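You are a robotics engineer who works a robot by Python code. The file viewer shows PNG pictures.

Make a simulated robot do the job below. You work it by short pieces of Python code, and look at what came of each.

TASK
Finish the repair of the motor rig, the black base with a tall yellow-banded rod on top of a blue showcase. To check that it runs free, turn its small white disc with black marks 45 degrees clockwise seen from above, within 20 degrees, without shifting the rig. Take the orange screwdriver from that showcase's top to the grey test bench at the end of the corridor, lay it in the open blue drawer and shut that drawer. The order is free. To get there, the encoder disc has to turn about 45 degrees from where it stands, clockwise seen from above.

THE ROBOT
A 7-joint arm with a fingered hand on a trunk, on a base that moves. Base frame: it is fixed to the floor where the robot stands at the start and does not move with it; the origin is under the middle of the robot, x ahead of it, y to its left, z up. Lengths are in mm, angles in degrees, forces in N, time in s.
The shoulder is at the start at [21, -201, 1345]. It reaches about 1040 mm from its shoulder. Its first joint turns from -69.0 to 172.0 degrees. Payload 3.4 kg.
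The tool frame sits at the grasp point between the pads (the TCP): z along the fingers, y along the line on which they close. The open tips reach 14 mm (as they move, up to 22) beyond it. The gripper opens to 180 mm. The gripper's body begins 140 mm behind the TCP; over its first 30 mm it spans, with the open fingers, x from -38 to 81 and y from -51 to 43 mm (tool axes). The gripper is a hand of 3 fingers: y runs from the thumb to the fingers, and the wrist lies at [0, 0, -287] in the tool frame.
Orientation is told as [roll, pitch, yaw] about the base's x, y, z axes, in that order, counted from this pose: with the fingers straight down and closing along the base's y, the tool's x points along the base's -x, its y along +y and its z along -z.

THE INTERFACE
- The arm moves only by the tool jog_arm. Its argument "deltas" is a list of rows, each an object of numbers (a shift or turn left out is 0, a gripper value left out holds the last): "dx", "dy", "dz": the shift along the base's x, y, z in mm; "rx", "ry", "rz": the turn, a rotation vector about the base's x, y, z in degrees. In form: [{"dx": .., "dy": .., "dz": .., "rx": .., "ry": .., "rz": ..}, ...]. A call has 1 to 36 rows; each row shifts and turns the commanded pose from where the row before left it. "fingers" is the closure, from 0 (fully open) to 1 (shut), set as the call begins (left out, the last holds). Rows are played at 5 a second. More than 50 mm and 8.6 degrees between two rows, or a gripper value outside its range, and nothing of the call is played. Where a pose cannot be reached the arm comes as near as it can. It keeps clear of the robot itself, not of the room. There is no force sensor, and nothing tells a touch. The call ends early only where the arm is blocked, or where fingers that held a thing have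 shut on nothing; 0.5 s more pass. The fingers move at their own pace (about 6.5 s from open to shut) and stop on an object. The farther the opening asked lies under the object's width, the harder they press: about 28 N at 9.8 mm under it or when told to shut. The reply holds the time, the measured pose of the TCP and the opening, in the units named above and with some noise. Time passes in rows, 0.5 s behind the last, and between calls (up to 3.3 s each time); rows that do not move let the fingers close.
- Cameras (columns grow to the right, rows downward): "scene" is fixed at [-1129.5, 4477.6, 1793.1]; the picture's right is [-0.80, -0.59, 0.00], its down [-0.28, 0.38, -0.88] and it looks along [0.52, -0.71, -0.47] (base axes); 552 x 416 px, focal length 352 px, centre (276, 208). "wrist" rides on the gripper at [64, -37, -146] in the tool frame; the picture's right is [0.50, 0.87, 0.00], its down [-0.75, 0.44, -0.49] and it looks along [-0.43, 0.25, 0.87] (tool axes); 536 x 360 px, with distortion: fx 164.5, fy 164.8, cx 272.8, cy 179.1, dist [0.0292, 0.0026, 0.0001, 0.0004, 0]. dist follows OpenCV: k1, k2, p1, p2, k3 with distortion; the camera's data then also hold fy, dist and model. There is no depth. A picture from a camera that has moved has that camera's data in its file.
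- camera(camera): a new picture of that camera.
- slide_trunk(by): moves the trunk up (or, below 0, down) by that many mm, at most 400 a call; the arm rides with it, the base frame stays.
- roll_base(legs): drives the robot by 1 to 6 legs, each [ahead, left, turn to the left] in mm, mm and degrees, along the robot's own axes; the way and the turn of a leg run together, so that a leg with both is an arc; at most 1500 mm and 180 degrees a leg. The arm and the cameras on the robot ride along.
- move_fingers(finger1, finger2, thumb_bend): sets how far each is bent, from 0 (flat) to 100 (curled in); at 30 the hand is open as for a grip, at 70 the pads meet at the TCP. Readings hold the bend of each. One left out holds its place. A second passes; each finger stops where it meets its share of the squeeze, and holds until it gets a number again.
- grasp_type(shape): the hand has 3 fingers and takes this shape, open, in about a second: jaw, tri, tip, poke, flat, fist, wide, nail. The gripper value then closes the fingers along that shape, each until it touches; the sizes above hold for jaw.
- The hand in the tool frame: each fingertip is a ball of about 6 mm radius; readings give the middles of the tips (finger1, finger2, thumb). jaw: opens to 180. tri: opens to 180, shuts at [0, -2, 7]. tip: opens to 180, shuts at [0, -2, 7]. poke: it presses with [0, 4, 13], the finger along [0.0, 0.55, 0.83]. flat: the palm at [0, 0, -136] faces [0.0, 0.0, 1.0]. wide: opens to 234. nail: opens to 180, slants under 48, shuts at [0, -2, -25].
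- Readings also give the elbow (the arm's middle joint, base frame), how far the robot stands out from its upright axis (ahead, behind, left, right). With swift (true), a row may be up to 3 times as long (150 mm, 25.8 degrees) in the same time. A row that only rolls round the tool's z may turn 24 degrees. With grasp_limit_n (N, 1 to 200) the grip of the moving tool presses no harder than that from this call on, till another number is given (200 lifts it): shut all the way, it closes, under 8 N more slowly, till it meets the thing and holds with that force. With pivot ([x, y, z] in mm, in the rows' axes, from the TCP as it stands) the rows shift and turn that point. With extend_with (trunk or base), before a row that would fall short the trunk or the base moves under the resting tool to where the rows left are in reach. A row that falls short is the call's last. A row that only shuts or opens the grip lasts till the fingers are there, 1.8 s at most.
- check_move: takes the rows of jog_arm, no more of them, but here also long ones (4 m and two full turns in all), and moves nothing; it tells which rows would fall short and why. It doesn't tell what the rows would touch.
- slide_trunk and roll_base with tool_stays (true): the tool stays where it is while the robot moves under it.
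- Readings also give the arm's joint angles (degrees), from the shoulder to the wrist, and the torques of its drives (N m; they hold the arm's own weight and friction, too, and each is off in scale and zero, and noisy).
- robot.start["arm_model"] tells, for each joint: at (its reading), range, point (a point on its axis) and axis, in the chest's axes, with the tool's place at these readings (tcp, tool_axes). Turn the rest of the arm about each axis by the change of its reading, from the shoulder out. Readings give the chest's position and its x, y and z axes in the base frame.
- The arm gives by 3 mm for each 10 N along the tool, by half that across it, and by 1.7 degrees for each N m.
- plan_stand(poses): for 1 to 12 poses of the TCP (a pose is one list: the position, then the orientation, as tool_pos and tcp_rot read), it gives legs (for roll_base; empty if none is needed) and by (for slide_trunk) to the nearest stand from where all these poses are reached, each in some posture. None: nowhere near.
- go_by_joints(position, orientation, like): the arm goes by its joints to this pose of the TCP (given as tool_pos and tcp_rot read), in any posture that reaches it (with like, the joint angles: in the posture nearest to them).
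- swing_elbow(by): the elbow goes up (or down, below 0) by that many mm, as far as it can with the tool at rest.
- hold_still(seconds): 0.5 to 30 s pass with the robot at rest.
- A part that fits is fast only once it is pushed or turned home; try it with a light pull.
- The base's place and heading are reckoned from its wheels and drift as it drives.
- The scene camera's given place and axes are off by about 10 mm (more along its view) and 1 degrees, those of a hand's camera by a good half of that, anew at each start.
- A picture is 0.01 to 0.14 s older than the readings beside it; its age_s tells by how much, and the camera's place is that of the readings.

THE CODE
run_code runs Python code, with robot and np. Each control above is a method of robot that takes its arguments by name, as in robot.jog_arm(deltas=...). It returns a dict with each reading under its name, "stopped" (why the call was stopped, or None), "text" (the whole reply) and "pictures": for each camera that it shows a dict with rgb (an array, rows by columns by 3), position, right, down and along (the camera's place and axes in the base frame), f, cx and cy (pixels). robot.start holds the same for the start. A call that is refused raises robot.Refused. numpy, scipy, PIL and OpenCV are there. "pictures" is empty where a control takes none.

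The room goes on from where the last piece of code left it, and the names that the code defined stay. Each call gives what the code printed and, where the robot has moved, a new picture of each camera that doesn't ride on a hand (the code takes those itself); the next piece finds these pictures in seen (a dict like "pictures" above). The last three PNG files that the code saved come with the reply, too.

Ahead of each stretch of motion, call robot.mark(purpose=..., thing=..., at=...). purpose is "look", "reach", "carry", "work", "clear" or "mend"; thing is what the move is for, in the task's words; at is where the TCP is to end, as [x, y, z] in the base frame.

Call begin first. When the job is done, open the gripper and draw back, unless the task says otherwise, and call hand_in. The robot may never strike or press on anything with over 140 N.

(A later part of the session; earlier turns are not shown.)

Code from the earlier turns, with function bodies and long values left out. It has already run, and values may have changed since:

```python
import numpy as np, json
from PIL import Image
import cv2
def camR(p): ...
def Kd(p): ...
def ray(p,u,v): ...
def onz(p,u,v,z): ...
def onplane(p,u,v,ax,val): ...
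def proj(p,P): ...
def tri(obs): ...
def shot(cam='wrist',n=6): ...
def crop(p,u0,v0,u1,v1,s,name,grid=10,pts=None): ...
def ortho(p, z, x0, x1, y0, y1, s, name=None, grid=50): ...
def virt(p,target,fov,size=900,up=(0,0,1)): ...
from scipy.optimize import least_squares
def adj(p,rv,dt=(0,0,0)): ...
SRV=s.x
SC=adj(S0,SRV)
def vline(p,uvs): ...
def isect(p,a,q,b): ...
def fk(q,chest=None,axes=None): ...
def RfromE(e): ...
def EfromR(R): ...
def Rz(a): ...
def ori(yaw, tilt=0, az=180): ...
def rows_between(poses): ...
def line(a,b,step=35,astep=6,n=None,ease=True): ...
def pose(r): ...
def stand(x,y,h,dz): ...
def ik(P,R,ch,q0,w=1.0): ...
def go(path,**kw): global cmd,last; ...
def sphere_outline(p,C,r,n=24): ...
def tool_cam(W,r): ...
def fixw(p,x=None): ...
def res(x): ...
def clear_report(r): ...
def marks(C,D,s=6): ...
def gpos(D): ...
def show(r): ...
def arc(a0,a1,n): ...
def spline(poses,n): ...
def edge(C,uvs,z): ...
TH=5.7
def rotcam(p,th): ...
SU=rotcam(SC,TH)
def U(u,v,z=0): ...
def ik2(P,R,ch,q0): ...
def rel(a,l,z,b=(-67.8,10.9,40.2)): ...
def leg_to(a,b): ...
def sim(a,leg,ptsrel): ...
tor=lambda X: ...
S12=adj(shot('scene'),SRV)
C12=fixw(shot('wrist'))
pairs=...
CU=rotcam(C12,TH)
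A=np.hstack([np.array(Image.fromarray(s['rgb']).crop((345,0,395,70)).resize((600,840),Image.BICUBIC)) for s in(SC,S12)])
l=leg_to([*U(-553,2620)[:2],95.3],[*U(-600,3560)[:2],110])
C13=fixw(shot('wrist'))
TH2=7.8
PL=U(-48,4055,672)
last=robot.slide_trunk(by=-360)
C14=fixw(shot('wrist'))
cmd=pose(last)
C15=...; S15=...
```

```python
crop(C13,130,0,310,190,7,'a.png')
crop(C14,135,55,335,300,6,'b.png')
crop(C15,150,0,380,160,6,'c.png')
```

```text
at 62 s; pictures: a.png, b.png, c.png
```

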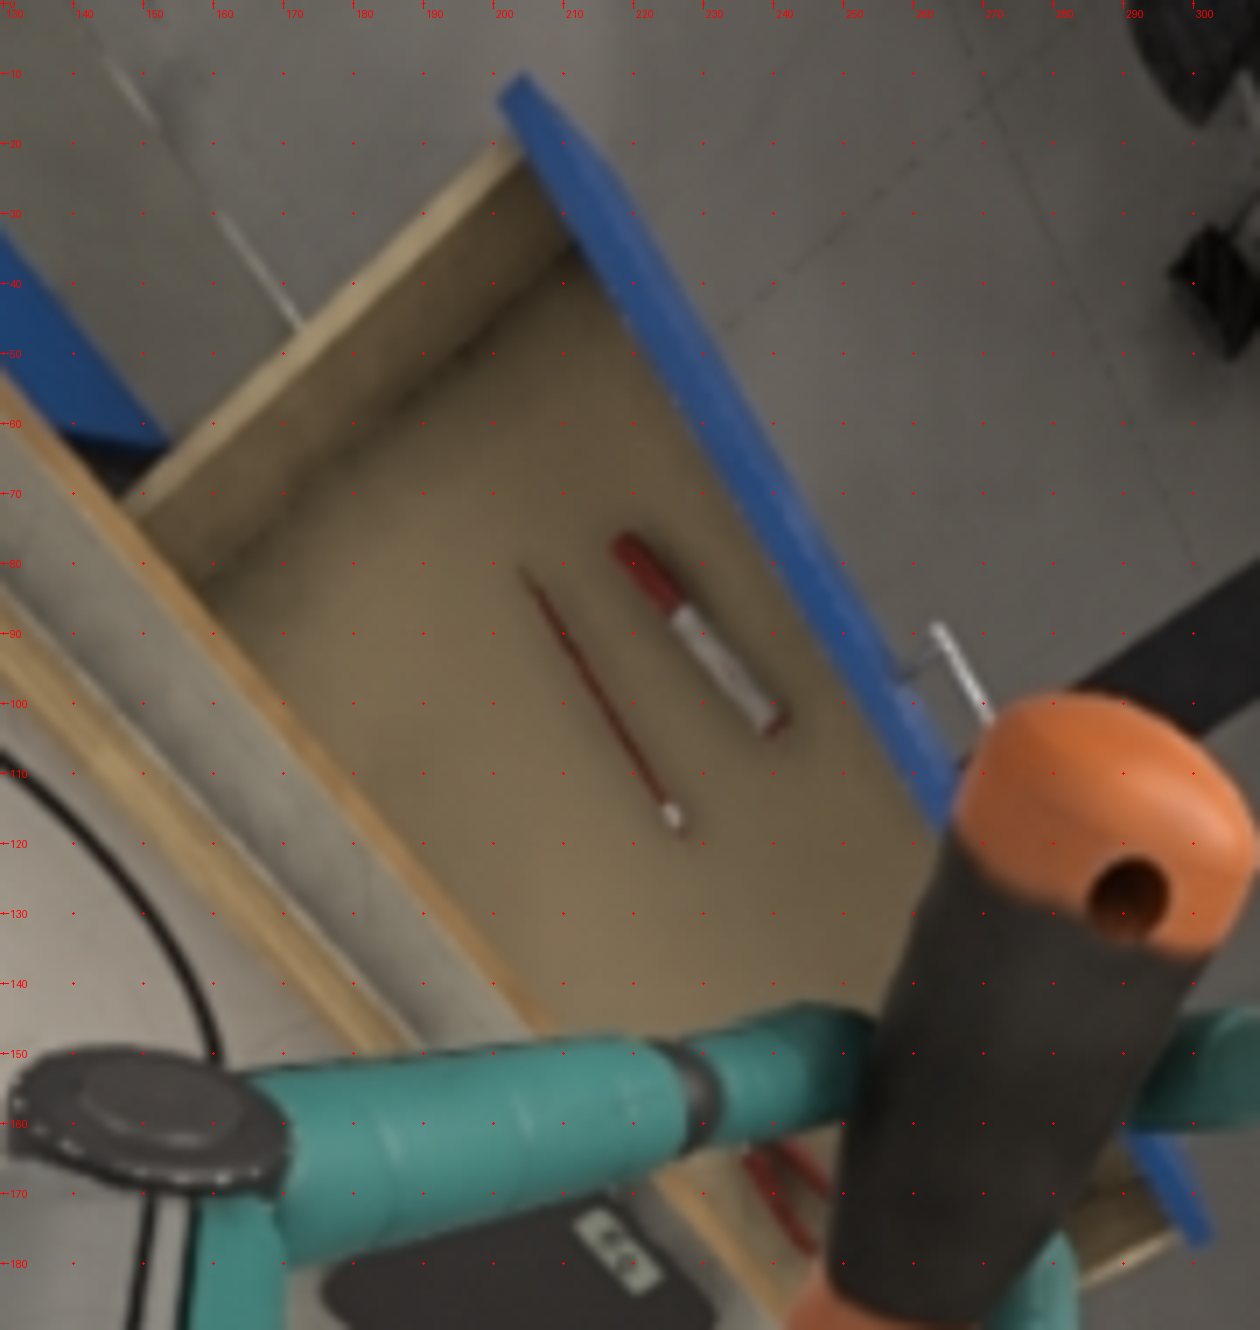

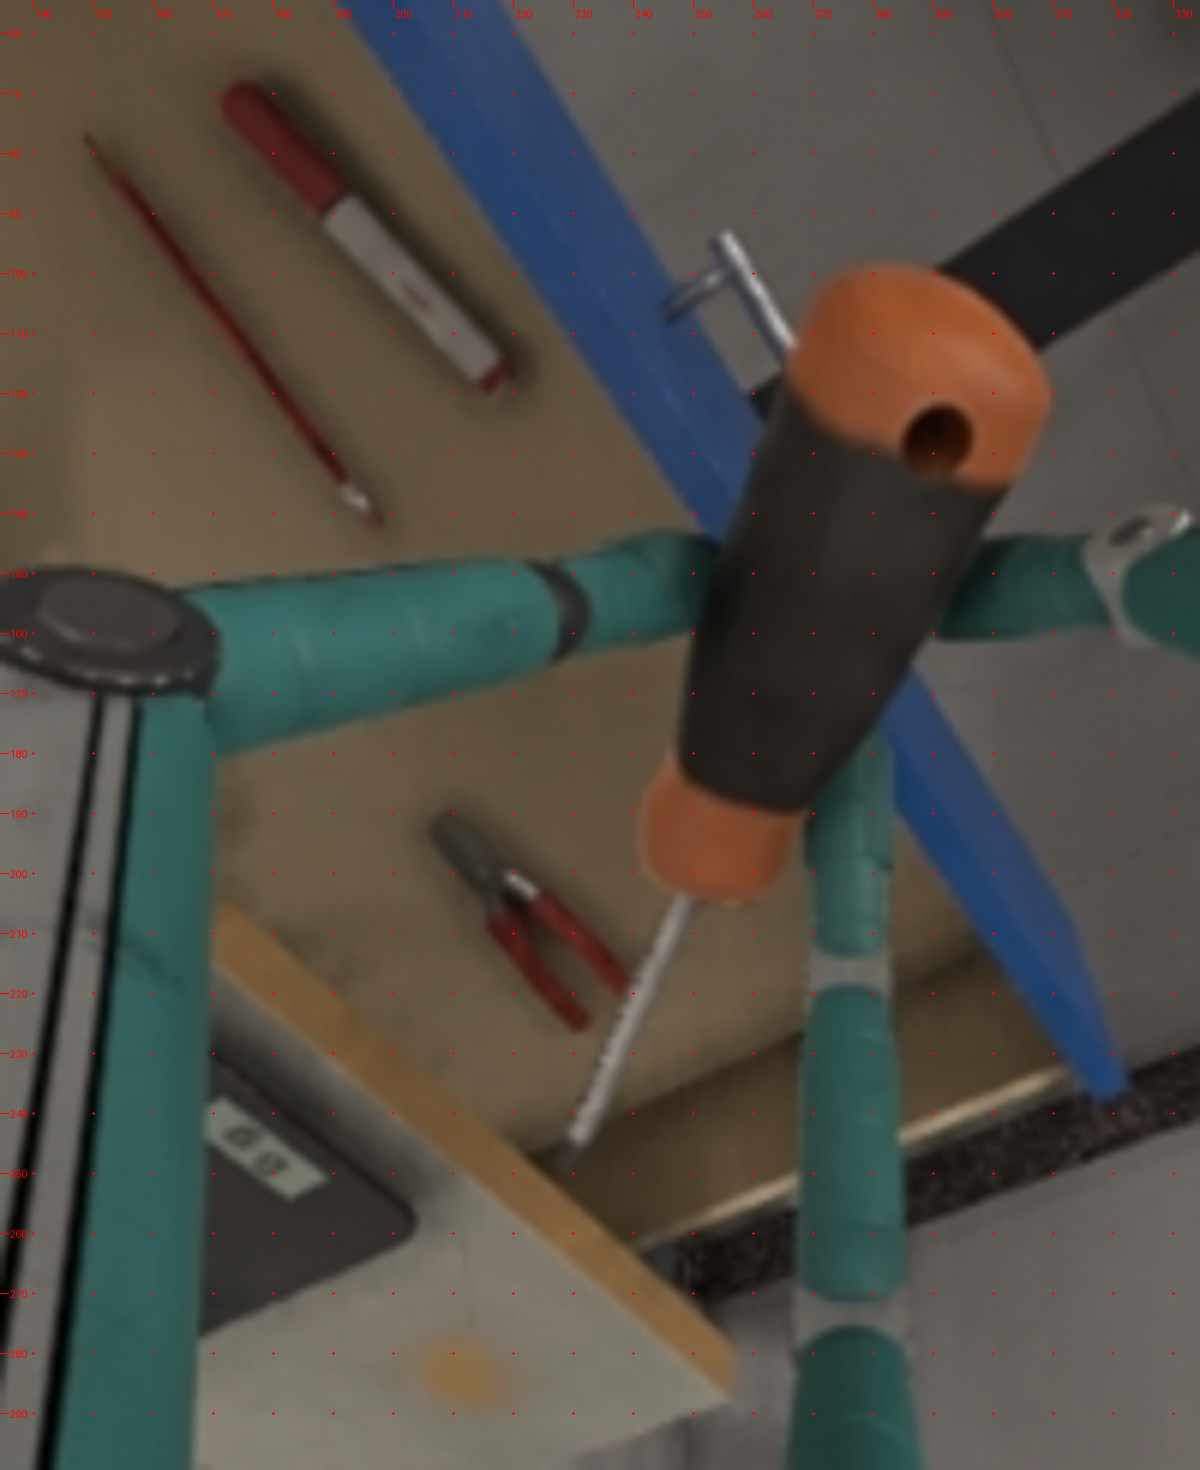

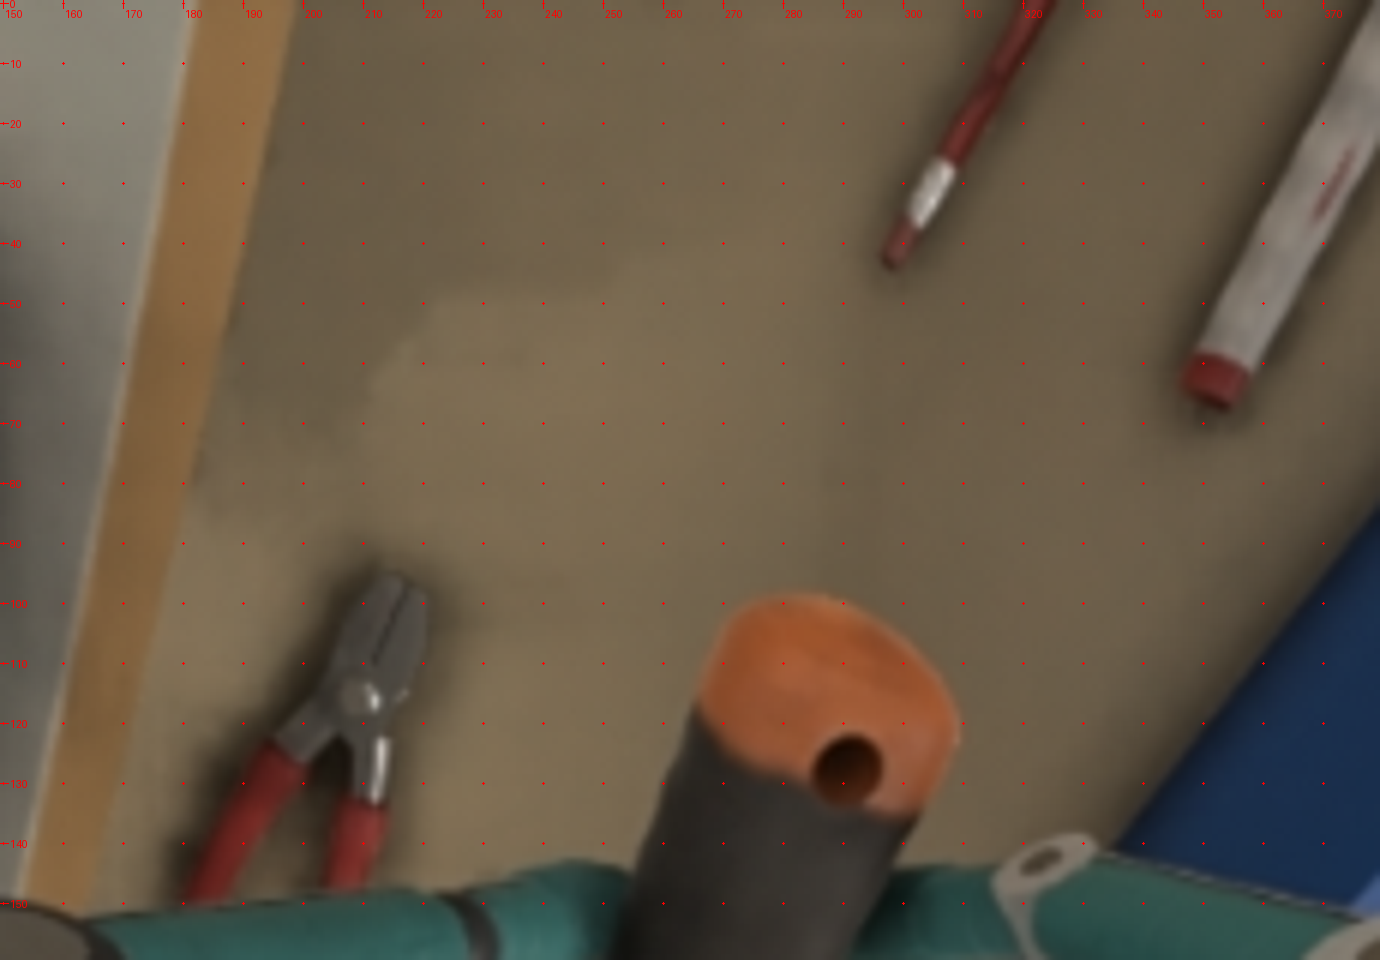

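```python
F2={'ferrule':[(225.5,116),(193.7,137.3),(304.8,31.5),(190.8,343.5)],
'eraser':[(227.3,119),(197.6,142.3),(298,43.5),(187.2,346.5)],
'marker end':[(239.3,102.5),(215.5,116.2),(353.3,59.3),(210.2,350.3)],
'marker cap':[(226.3,86.8),(191,88.8),None,(222.7,335)],
'pencil tip':[(203.8,80.3),(149,77),None,(218,318.5)],
'plier nose':[None,(207.7,191),(217.3,96.5),(142.5,362.5)],
'plier grip a':[None,(223.5,203.5),(210.7,133),(128.8,379)],
'plier grip b':[None,(217.5,207.3),(198,124.7),(123.7,375.5)],
'handle end':[(263.3,88.8),(255,93.7),None,(235,359)],
'post foot':[(257.7,97.3),(245.5,107),None,(225.3,357.3)],
'front corner':[(303,176.5),(322.8,235.7),None,None],
'front far':[(204.2,9.7),None,None,(265.3,295.7)],
'closed bottom':[(154.5,63.7),None,None,None],
'lcd':[(221.3,184.7),(183,254.5),(83.2,130.7),(103.5,335.5)],
'lcd2':[(224.5,181.5),(189.3,251),(110.3,141.3),(108,338.8)],
'stain':[(234.5,210.5),(211.3,283.3),(48,208),(45,371)]}
F2={k:v for k,v in F2.items() if sum(x is not None for x in v)>1}
cams=[rotcam(c,TH2) for c in(C13,C14,C15)];SU2=rotcam(S15,TH2)
for n,uv in F2.items():
    o=[(c,*x) for c,x in zip(cams,uv[:3]) if x]
    if len(o)>1: X,e=tri(o);print(n,X.round(1),np.round(e,1).tolist())
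def scam(x):
    q=adj(SU2,[x[0],x[1],x[2]],x[3:6]);return q
x0=np.array([0,0,2.1,-115,-35,0.])
X0=np.array([tri([(c,*x) for c,x in zip(cams+[scam(x0)],uv) if x])[0] for uv in F2.values()])
def res(x):
    r=[];cs=cams+[scam(x)]
    for P,uv in zip(x[6:].reshape(-1,3),F2.values()):
        for c,p in zip(cs,uv):
            if p: r+=list((proj(c,P)-p)/.5)
    return r+[x[0]/.3,x[1]/.3,x[5]/12]
s=least_squares(res,np.r_[x0,X0.ravel()],loss='soft_l1');SX=s.x[:6];print(SX,np.abs(s.fun).max())
XD=dict(zip(F2,s.x[6:].reshape(-1,3)))
for k,v in XD.items(): print(k,v.round(1))
SD=scam(SX)
print('tcp',Rz(-TH2)@pose(last)[0])
zh=XD['handle end'][2]
print('handle b',onz(SD,208.3,393,zh),'closed handle',onz(SD,267.3,236.5,zh),onz(SD,252.5,250.5,zh),'closed post',onz(SD,248,247.5,zh))
zt=XD['stain'][2]
print('edge',[onz(cams[2],*uv,zt).round() for uv in[(181.5,0),(152.5,148)]],[onz(cams[1],*uv,zt).round() for uv in[(0,83),(256,288)]])
zf=XD['front far'][2]
print('front inner',[onz(cams[2],*uv,zf).round() for uv in[(520,0),(376,150),(286,252)]],[onz(cams[1],*uv,zf).round() for uv in[(194.3,60),(251,143),(316,237)]])
```

```text
ferrule [ 125.6 3909.1  647.9] [[0.0, 0.4], [-0.3, -0.6], [0.2, 0.4]]
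eraser [ 127.2 3925.1  646.2] [[0.2, 0.6], [-0.2, -0.7], [0.3, -0.5]]
marker end [  34.  3897.8  651.5] [[0.1, 0.6], [-0.2, -0.8], [0.2, -0.3]]
marker cap [  46.6 3818.3  643. ] [[0.1, 0.4], [-0.2, -0.7]]
pencil tip [ 113.7 3750.8  644.1] [[0.1, 0.5], [-0.3, -1.0]]
plier nose [ 216.8 4067.2  647.6] [[-0.1, -0.1], [-0.0, 0.3]]
plier grip a [ 205.2 4137.6  647.8] [[0.2, 0.3], [0.2, -0.6]]
plier grip b [ 232.8 4136.5  649.1] [[-0.2, -0.2], [-0.1, 0.5]]
handle end [ -92.9 3910.2  734.4] [[0.2, 0.5], [-0.4, -1.0]]
post foot [ -53.8 3921.8  693. ] [[0.1, 0.1], [-0.1, -0.2]]
front corner [ -58.  4318.8  772.4] [[0.1, -0.0], [-0.2, 0.0]]
lcd [ 281.5 4132.8  821.3] [[-0.4, 0.2], [-0.1, 0.0], [2.9, 1.3]]
lcd2 [ 255.6 4128.6  823.7] [[0.1, 0.4], [-0.8, -0.0], [3.2, 0.4]]
stain [ 335.5 4297.3  802.9] [[-0.1, 0.2], [-0.4, 0.2], [2.5, -0.1]]
[  -0.042    0.119    1.995 -109.151  -30.085   -8.976] 2.6978893161852397
ferrule [ 126.1 3908.6  645.9]
eraser [ 127.5 3926.   646.1]
marker end [  34.6 3898.8  653.3]
marker cap [  42.3 3820.8  654.2]
pencil tip [ 115.8 3751.2  641.6]
plier nose [ 216.2 4066.3  649.9]
plier grip a [ 204.3 4137.1  651.4]
plier grip b [ 232.9 4135.9  649. ]
handle end [ -89.6 3910.6  699.2]
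post foot [ -54.8 3921.9  698. ]
front corner [ -58.3 4318.9  772.5]
front far [ -52.5 3641.5  763.9]
lcd [ 285.3 4134.1  819.5]
lcd2 [ 262.5 4134.2  817.8]
stain [ 342.4 4304.8  798.9]
tcp [ 101.327 4053.25   857.4  ]
handle b [ -90.973 4057.977  699.223] closed handle [ 215.57  3187.902  699.223] [ 213.938 3337.357  699.223] closed post [ 248.577 3327.523  699.223]
edge [array([ 232., 3983.,  799.]), array([ 231., 4132.,  799.])] [array([ 236., 3704.,  799.]), array([ 229., 4402.,  799.])]
front inner [array([ -39., 3824.,  764.]), array([ -40., 3994.,  764.]), array([ -49., 4259.,  764.])] [array([ -35., 3818.,  764.]), array([ -35., 3986.,  764.]), array([ -37., 4324.,  764.])]
at 62 s; pictures: none, as the robot has not moved
```

```python
def V(u,v,z=0): return Rz(TH2)@np.array([u,v,z],float)
def inV(P): return (Rz(-TH2)@np.array(P)).round(1)
Rp=ori(90+TH2)
tgt=V(97,4053,660.5)
robot.mark(purpose='carry',thing='orange screwdriver',at=[float(x) for x in tgt.round()])
p0=cmd[0];fr=[0,.09,.24,.42,.6,.75,.86,.93,.97,.99,1]
go([(p0+(tgt-p0)*f,Rp) for f in fr])
C16=fixw(shot('wrist'))
print(inV(last['tool_pos']))
Image.fromarray(C16['rgb']).resize((1608,1080),Image.LANCZOS).save('b.png')
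```

```text
{'stopped': None, 'time_s': 63.9, 'tool_pos': [-453.1, 4028.5, 659.5], 'tcp_rot': [0.5, -0.3, 97.6], 'finger_gap': 37.0, 'bend': [65.0, 66.0, 60.0], 'fingertips': [[17.4, 9.0, 4.8], [-14.1, 9.9, 4.6], [0.5, -26.1, 5.9]], 'joint angles': [135.4, 32.2, 99.4, 100.7, 74.3, 66.1, -23.8], 'joint torques': [11.9, -7.46, -9.11, -3.57, 0.87, -0.08, 0.11]} aim [-454.  4028.7  660.5] [ 0.   0.  97.8]
[  97.8 4052.7  659.5]
at 64 s; pictures: scene, b.png
```

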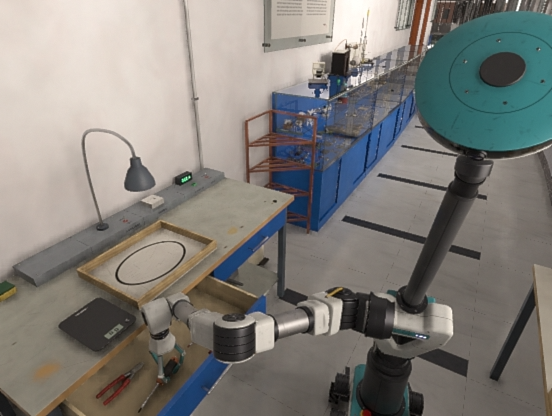

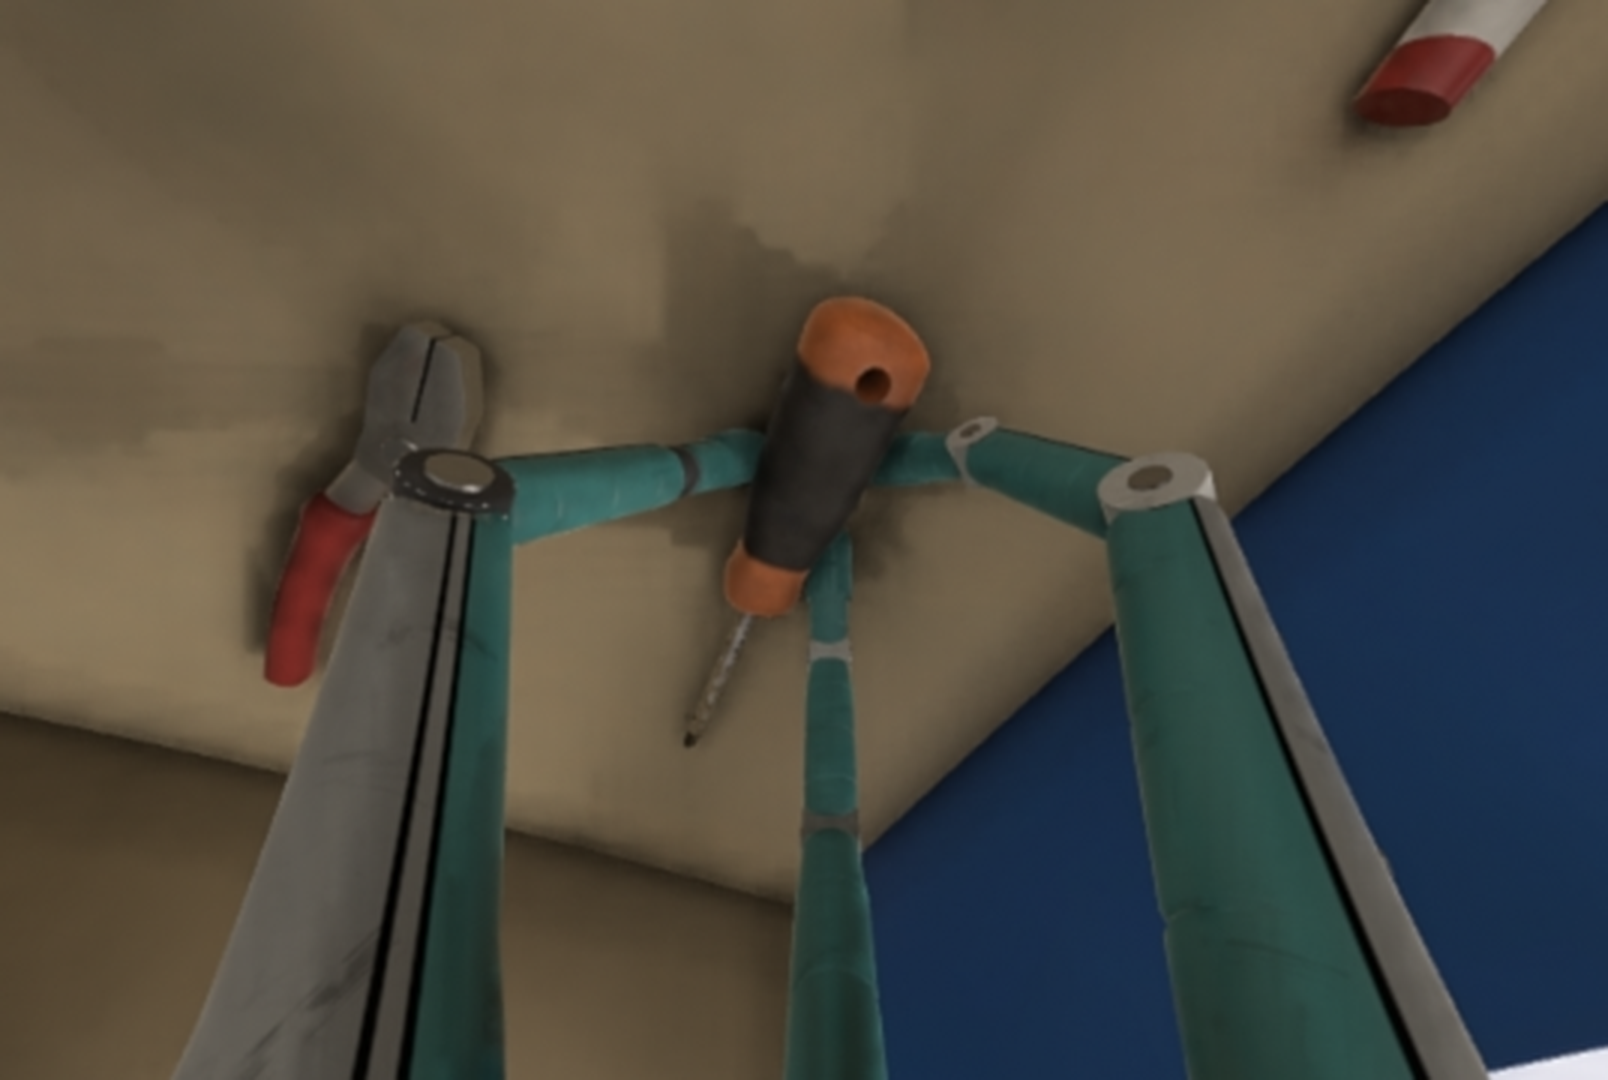

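```python
c16=rotcam(C16,TH2)
print(tri([(cams[1],207.7,191),(cams[2],217.3,96.5),(c16,145.5,112)]))
print(tri([(cams[1],216.7,118.5),(cams[2],350.7,65.5),(c16,467,35)]))
for z in(640,644,648): print(z,'front/floor',onz(cams[2],379,84,z).round(1),onz(cams[2],336,140,z).round(1),onz(c16,411,172,z).round(1),onz(c16,288,283,z).round(1))
def smooth(keys,n):
    return spline([(V(*k),Rp) for k in keys],n)
out1=smooth([(97,4053,660.5),(97,4053,720),(85,4050,790),(20,4032,822)],8)
out2=smooth([(20,4032,822),(-120,4000,820),(-190,3985,790),(-202,3984,730),(-198,3984,649)],14)
push=line((V(-198,3984,649),Rp),(V(131,3984,649),Rp),n=10)
print(robot.check_move(deltas=rows_between(out1+out2[1:]+push[1:]))['text'])
```

```text
(array([ 215.473, 4066.96 ,  652.234]), [array([-0.355,  0.444]), array([-0.064,  0.722]), array([ 2.646, -1.237])])
(array([  33.551, 3907.337,  654.774]), [array([0.796, 0.311]), array([-0.334, -0.307]), array([ 3.38, -3.53])])
640 front/floor [ -37.2 3899.3  640. ] [ -38.7 4019.   640. ] [ -40.6 3994.2  640. ] [ -41.5 4247.4  640. ]
644 front/floor [ -35.3 3900.4  644. ] [ -36.8 4018.7  644. ] [ -36.4 3994.2  644. ] [ -37.3 4241.3  644. ]
648 front/floor [ -33.4 3901.4  648. ] [ -34.9 4018.5  648. ] [ -32.1 3994.3  648. ] [ -33.  4235.3  648. ]
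would fall short: row 16, 17, 18, 19, 20, 22 (row 16: joint 1, 4 at its end (1 is at the shoulder); short by 12.0 mm and 0.0 degrees; another posture of the arm reaches the last pose; with extend_with the robot looks for a place from which the rows are in reach)
fingertips at the last pose, as now bent (base frame): [[-416.0, 3948.0, 643.0], [-422.0, 3978.0, 643.0], [-384.0, 3969.0, 641.0]]
at 64 s; pictures: scene
```

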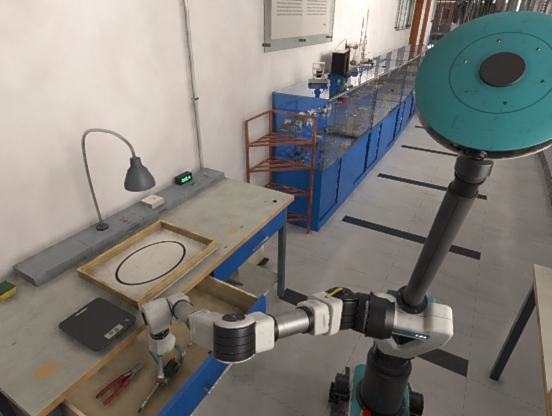

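```python
ch=(np.array(last['chest position']),np.array(last['chest axes']))
print('shoulder',inV(fk(last['joint angles'],*ch)[2][1]))
def plan(v,tilt,az):
    Rt=ori(90+TH2,tilt,TH2+az)
    c=Rt@np.array([0,-81,-50.])
    T=lambda u,z: V(u,v,z)-c
    o1=smooth([(97,4053,660.5),(97,4053,720),(85,4052,790),(20,4045,822)],8)
    o2=spline([o1[-1],(T(-40,870),Rt),(T(-108,842),Rt),(T(-120,780),Rt),(T(-115,699),Rt)],14)
    ps=line(o2[-1],(T(212,699),Rt),n=10)
    return o1,o2,ps,T,Rt
for a in[(4030,0,90),(4010,10,90),(4020,10,90),(4000,16,90),(4020,16,90),(4020,20,100)]:
    o1,o2,ps,T,Rt=plan(*a)
    print(a,robot.check_move(deltas=rows_between(o1+o2[1:]+ps[1:]))['text'].split('\n')[0])
    q=np.array(last['joint angles']);Q=[]
    for P,R in (o1+o2[1:]+ps[1:])[::2]: q,e=ik2(P,R,ch,q);Q.append(q)
    print('   ',np.min(Q,0).round(),np.max(Q,0).round())
```

```text
shoulder [-396.9 3757.1  974.7]
(4030, 0, 90) would fall short: row 18, 20 (row 18: joint 1, 4 at its end (1 is at the shoulder); short by 12.0 mm and 0.0 degrees; another posture of the arm reaches the last pose; with extend_with the robot looks for a place from which the rows are in reach)
    [135. -15.  82.  95.  61.  46. -32.] [150.  39. 120. 147.  91.  79. -17.]
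(4010, 10, 90) every row is in reach
    [135. -15.  80.  92.  52.  42. -23.] [150.  39. 119. 144.  74.  79. -10.]
(4020, 10, 90) every row is in reach
    [135. -15.  81.  90.  52.  42. -23.] [150.  39. 119. 142.  74.  79.  -8.]
(4000, 16, 90) every row is in reach
    [135. -15.  79.  89.  48.  41. -23.] [150.  40. 119. 141.  74.  80.  -4.]
(4020, 16, 90) every row is in reach
    [135. -15.  80.  86.  48.  43. -23.] [150.  40. 119. 137.  74.  82.  -1.]
(4020, 20, 100) every row is in reach
    [131. -17.  80.  86.  42.  39. -23.] [150.  39. 122. 136.  74.  81.   7.]
at 64 s; pictures: scene
```

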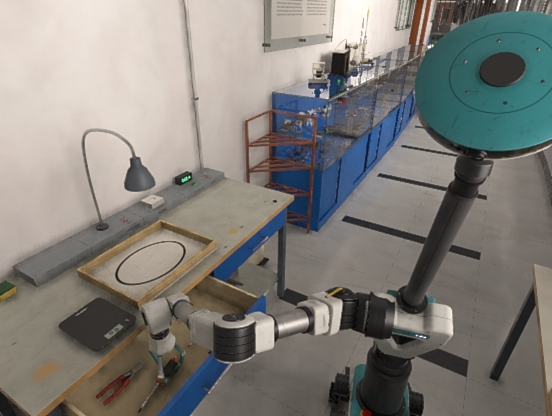

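```python
o1,o2,ps,T,Rt=plan(4010,14,90)
robot.mark(purpose='clear',thing='orange screwdriver',at=[float(x) for x in o1[-1][0].round()])
go([o1[0]]*8+o1,fingers=0.56)
C17=fixw(shot('wrist'));S17=shot('scene')
print(inV(last['tool_pos']))
Image.fromarray(C17['rgb']).resize((1608,1080),Image.LANCZOS).save('b.png')
```

```text
{'stopped': None, 'time_s': 68.7, 'tool_pos': [-527.7, 4011.0, 821.5], 'tcp_rot': [0.2, -0.3, 97.7], 'finger_gap': 79.2, 'bend': [52.0, 52.0, 52.0], 'fingertips': [[40.0, 23.0, 6.9], [-39.6, 23.2, 7.7], [-0.1, -45.5, 7.1]], 'joint angles': [143.3, 15.8, 81.5, 111.4, 63.0, 79.3, -22.6], 'joint torques': [12.53, -7.14, -8.85, -5.05, 0.69, 0.06, 0.18]} aim [-529.2 4010.3  822. ] [ 0.   0.  97.8]
[  21.5 4045.5  821.5]
at 69 s; pictures: scene, b.png
```

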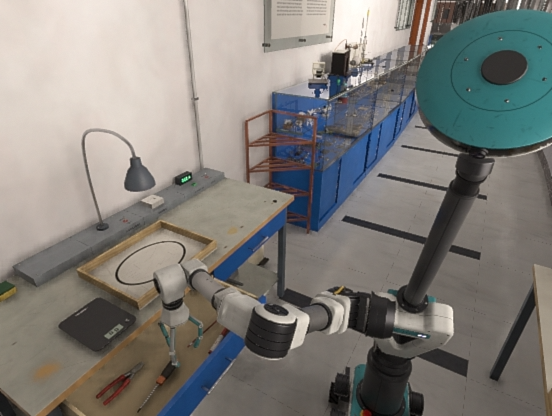

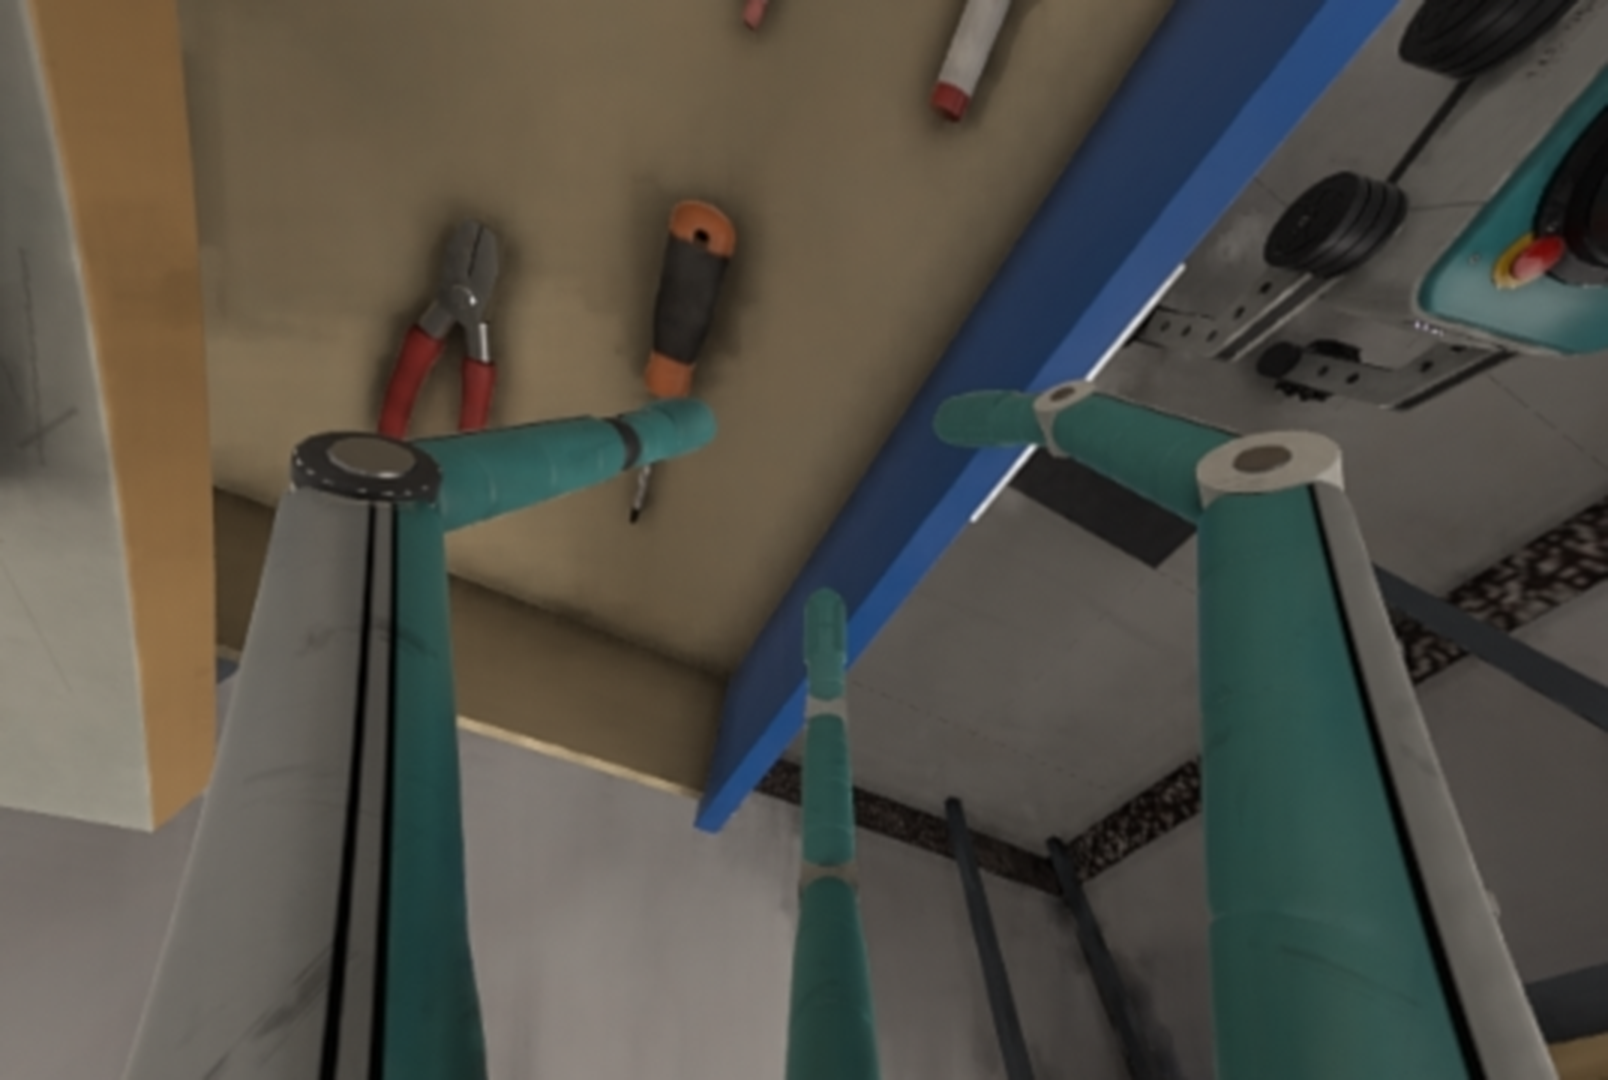

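```python
c17=rotcam(C17,TH2)
print('handle',onz(c17,394.5,88,699).round(),onz(c17,324.5,173,699).round())
robot.mark(purpose='reach',thing='open blue drawer',at=[float(x) for x in o2[-1][0].round()])
go(o2,grasp_limit_n=40)
R18=last;C18=fixw(shot('wrist'));S18=shot('scene')
print(inV(last['tool_pos']),inV(last['elbow']))
c18=rotcam(C18,TH2)
crop(c18,0,0,400,360,4,'b.png',grid=20,pts=proj(c18,[[-90,v,699] for v in np.linspace(3910,4058,16)]))
```

```text
handle [ -94. 3908.  699.] [ -94. 4061.  699.]
{'stopped': None, 'time_s': 72.8, 'tool_pos': [-737.4, 3935.3, 648.6], 'tcp_rot': [0.3, 14.0, 97.7], 'finger_gap': 79.2, 'bend': [52.0, 52.0, 52.0], 'fingertips': [[40.0, 23.0, 6.9], [-39.6, 23.2, 7.7], [-0.1, -45.5, 7.1]], 'joint angles': [120.9, -13.6, 102.1, 141.0, 79.4, 72.6, -19.1], 'joint torques': [16.21, 0.25, -7.96, -0.81, 0.6, 0.0, 0.16]} aim [-736.8 3934.3  650.5] [ 0.  14.  97.8]
[-196.5 3999.   648.6] [-548.8 4106.6 1025.6]
at 73 s; pictures: scene, b.png
```

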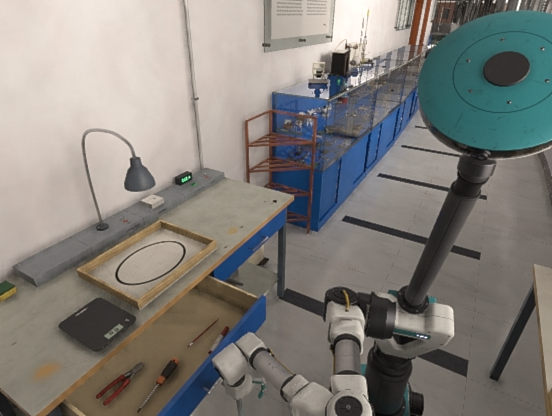

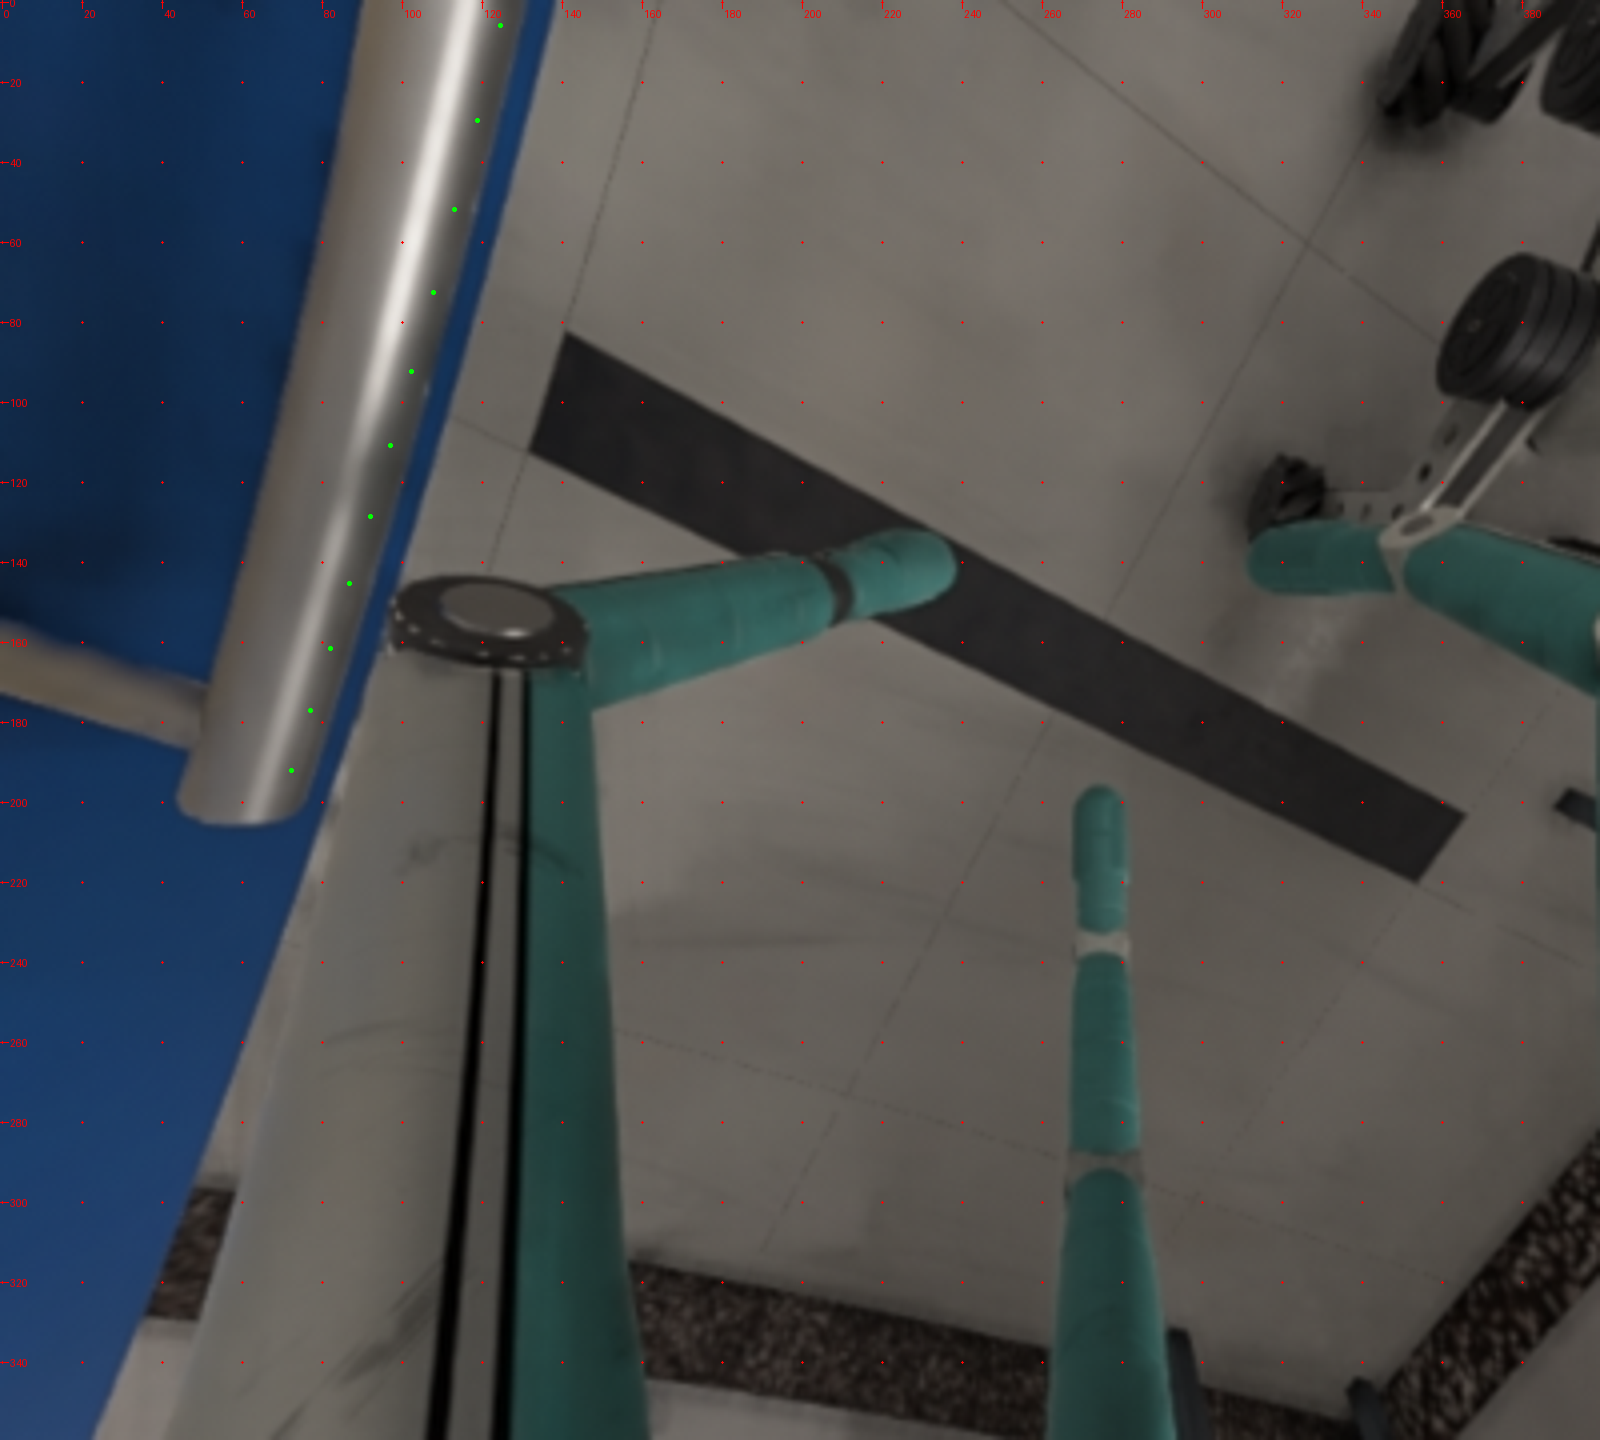

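```python
robot.mark(purpose='work',thing='open blue drawer',at=[float(x) for x in T(212,699).round()])
st=np.array([5,5,4,3,3,3,4,6,8,10,12,14,16,17,17,17,17,17,17,17,17,16,15,14,12,10,8,6,5,3,2],float);print(st.sum())
us=-115+np.r_[0,np.cumsum(st)]
go([(T(u,699),Rt) for u in us])
R19=last;C19=fixw(shot('wrist'));S19=shot('scene')
print(inV(last['tool_pos']),inV(last['elbow']))
c19=rotcam(C19,TH2)
crop(c19,0,0,400,360,3,'b.png',grid=20)
crop(S19,0,180,310,416,5,'a.png',grid=20)
```

```text
320.0
{'stopped': None, 'time_s': 79.5, 'tool_pos': [-420.2, 3978.8, 650.7], 'tcp_rot': [0.0, 14.2, 97.8], 'finger_gap': 79.0, 'bend': [52.0, 52.0, 53.0], 'fingertips': [[40.0, 23.0, 6.9], [-39.6, 23.2, 7.7], [-0.1, -45.3, 7.1]], 'joint angles': [116.3, 33.5, 95.3, 93.1, 74.3, 77.3, -19.8], 'joint torques': [12.51, 0.87, -11.21, -1.77, 0.71, -0.82, 0.17]} aim [-419.7 3977.7  650.5] [ 0.  14.  97.8]
[ 123.7 3999.   650.7] [-242.5 4106.7  996.8]
at 80 s; pictures: scene, b.png, a.png
```

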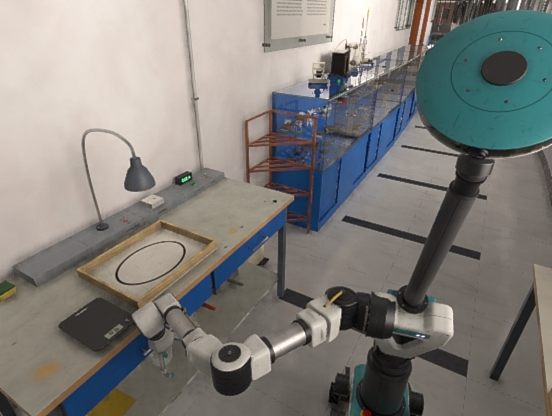

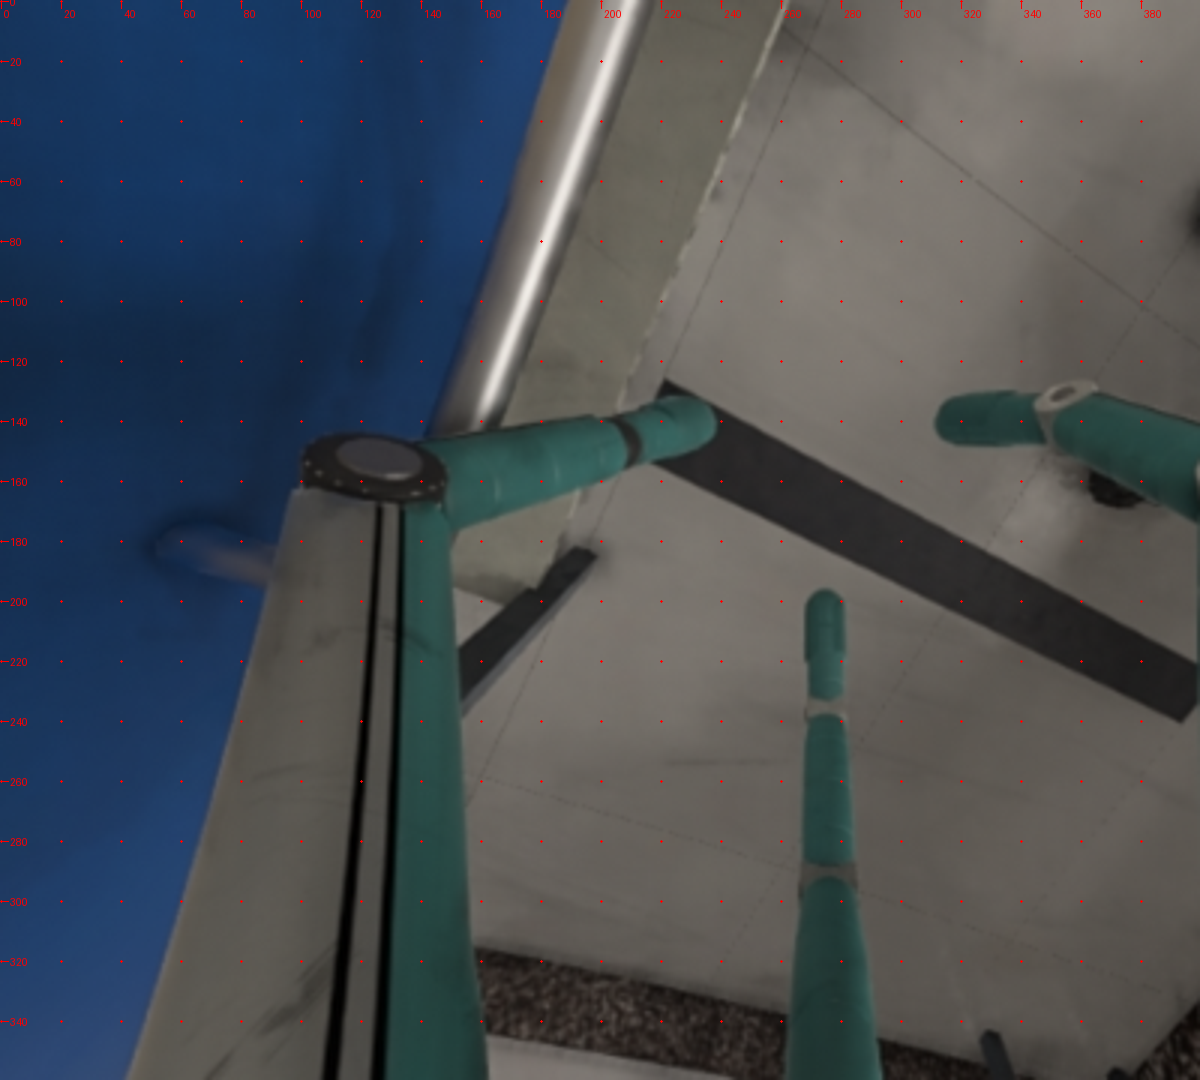

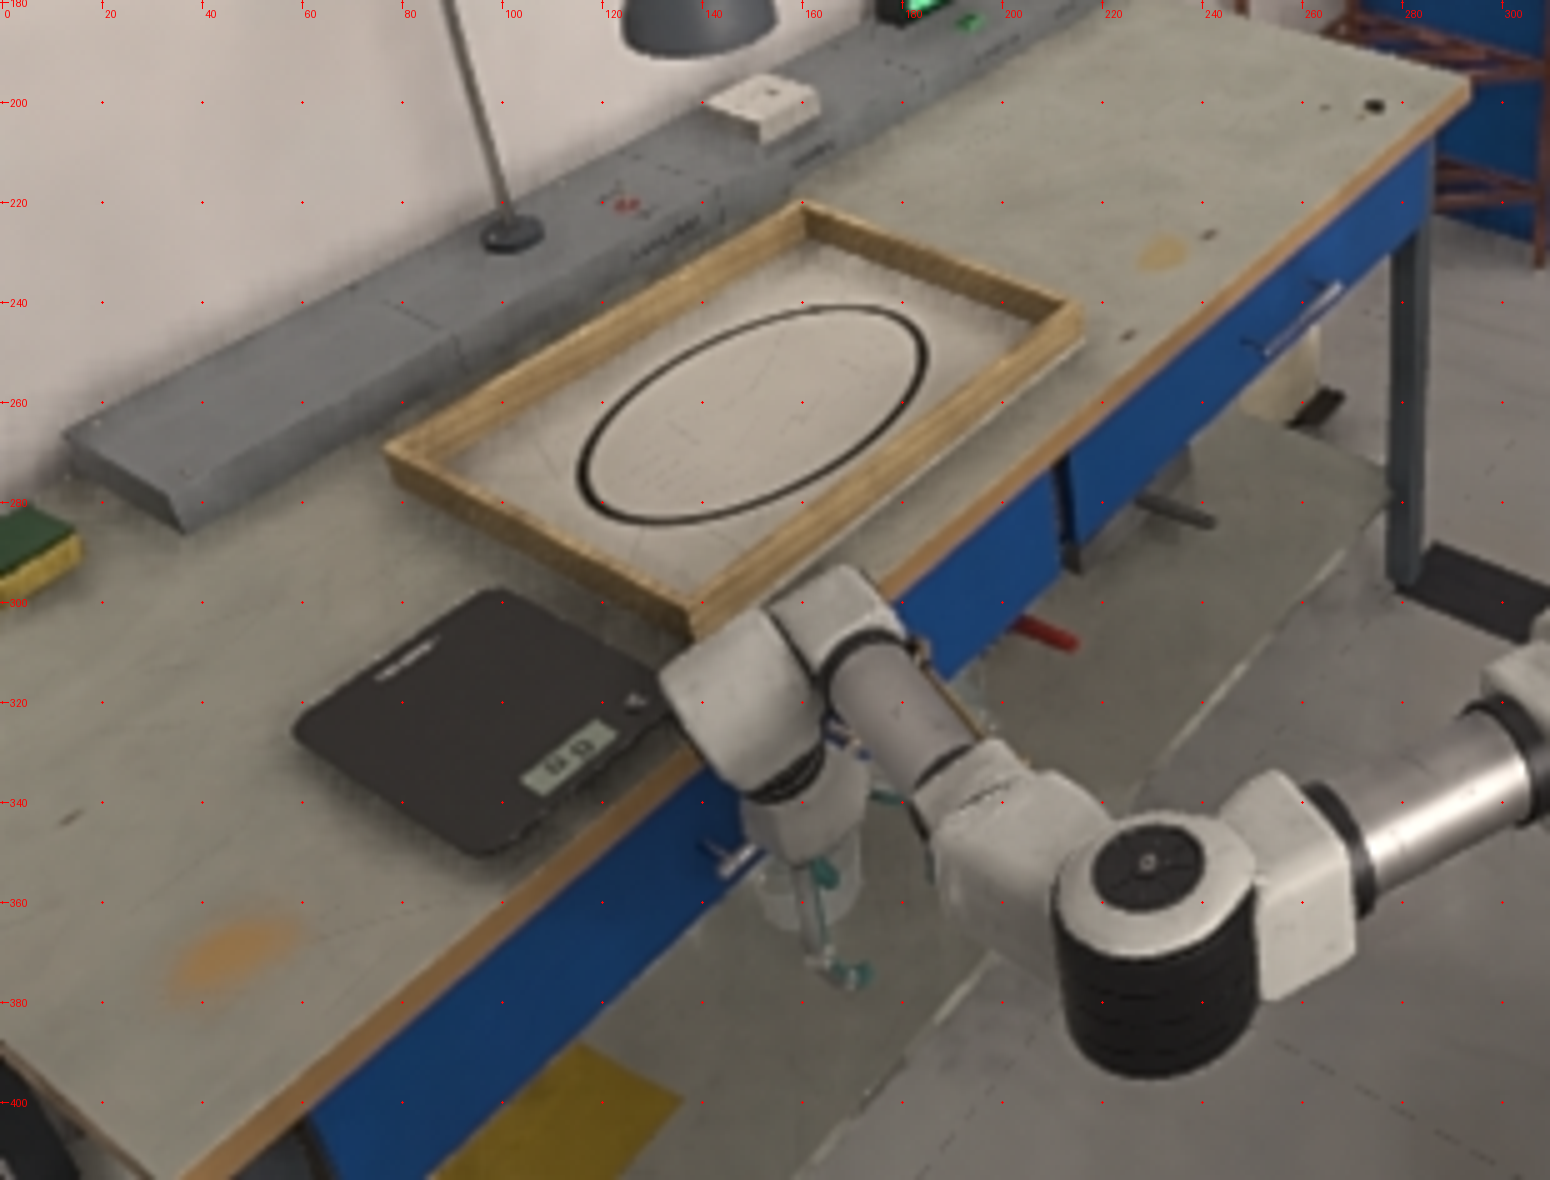

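```python
def step_of(S):
    c=dict(SD);c['rgb']=S['rgb'];a=S['rgb'].astype(np.float32);bl=a[...,2]-a[...,0]
    out=[]
    for v in list(range(2950,4330,45)):
        uu=np.arange(215,275,.5);uv=proj(c,np.c_[uu,uu*0+v,uu*0+640]).astype(np.float32)
        if uv[:,1].max()>414: continue
        pr=cv2.remap(bl,uv[None,:,0],uv[None,:,1],cv2.INTER_LINEAR)[0]
        if pr[-1]<40 or pr[0]>5: continue
        th=(pr[-10:].mean()+pr[:10].mean())/2;out.append((v,float(uu[np.argmax(pr>th)])))
    return out
print(step_of(S19))
```

```text
[(2950, 244.5), (2995, 242.5), (3040, 248.5), (3085, 247.5), (3175, 259.5), (3220, 248.0), (3265, 246.5), (3310, 246.0), (3355, 245.5), (3400, 245.0), (3445, 243.5), (3490, 243.5), (3535, 242.5), (3580, 240.0), (3625, 255.0), (3670, 233.5), (3715, 231.0), (3760, 231.5), (4030, 234.0), (4075, 233.0), (4120, 232.5), (4165, 231.5), (4210, 230.0), (4255, 230.5)]
at 80 s; pictures: none, as the robot has not moved
```

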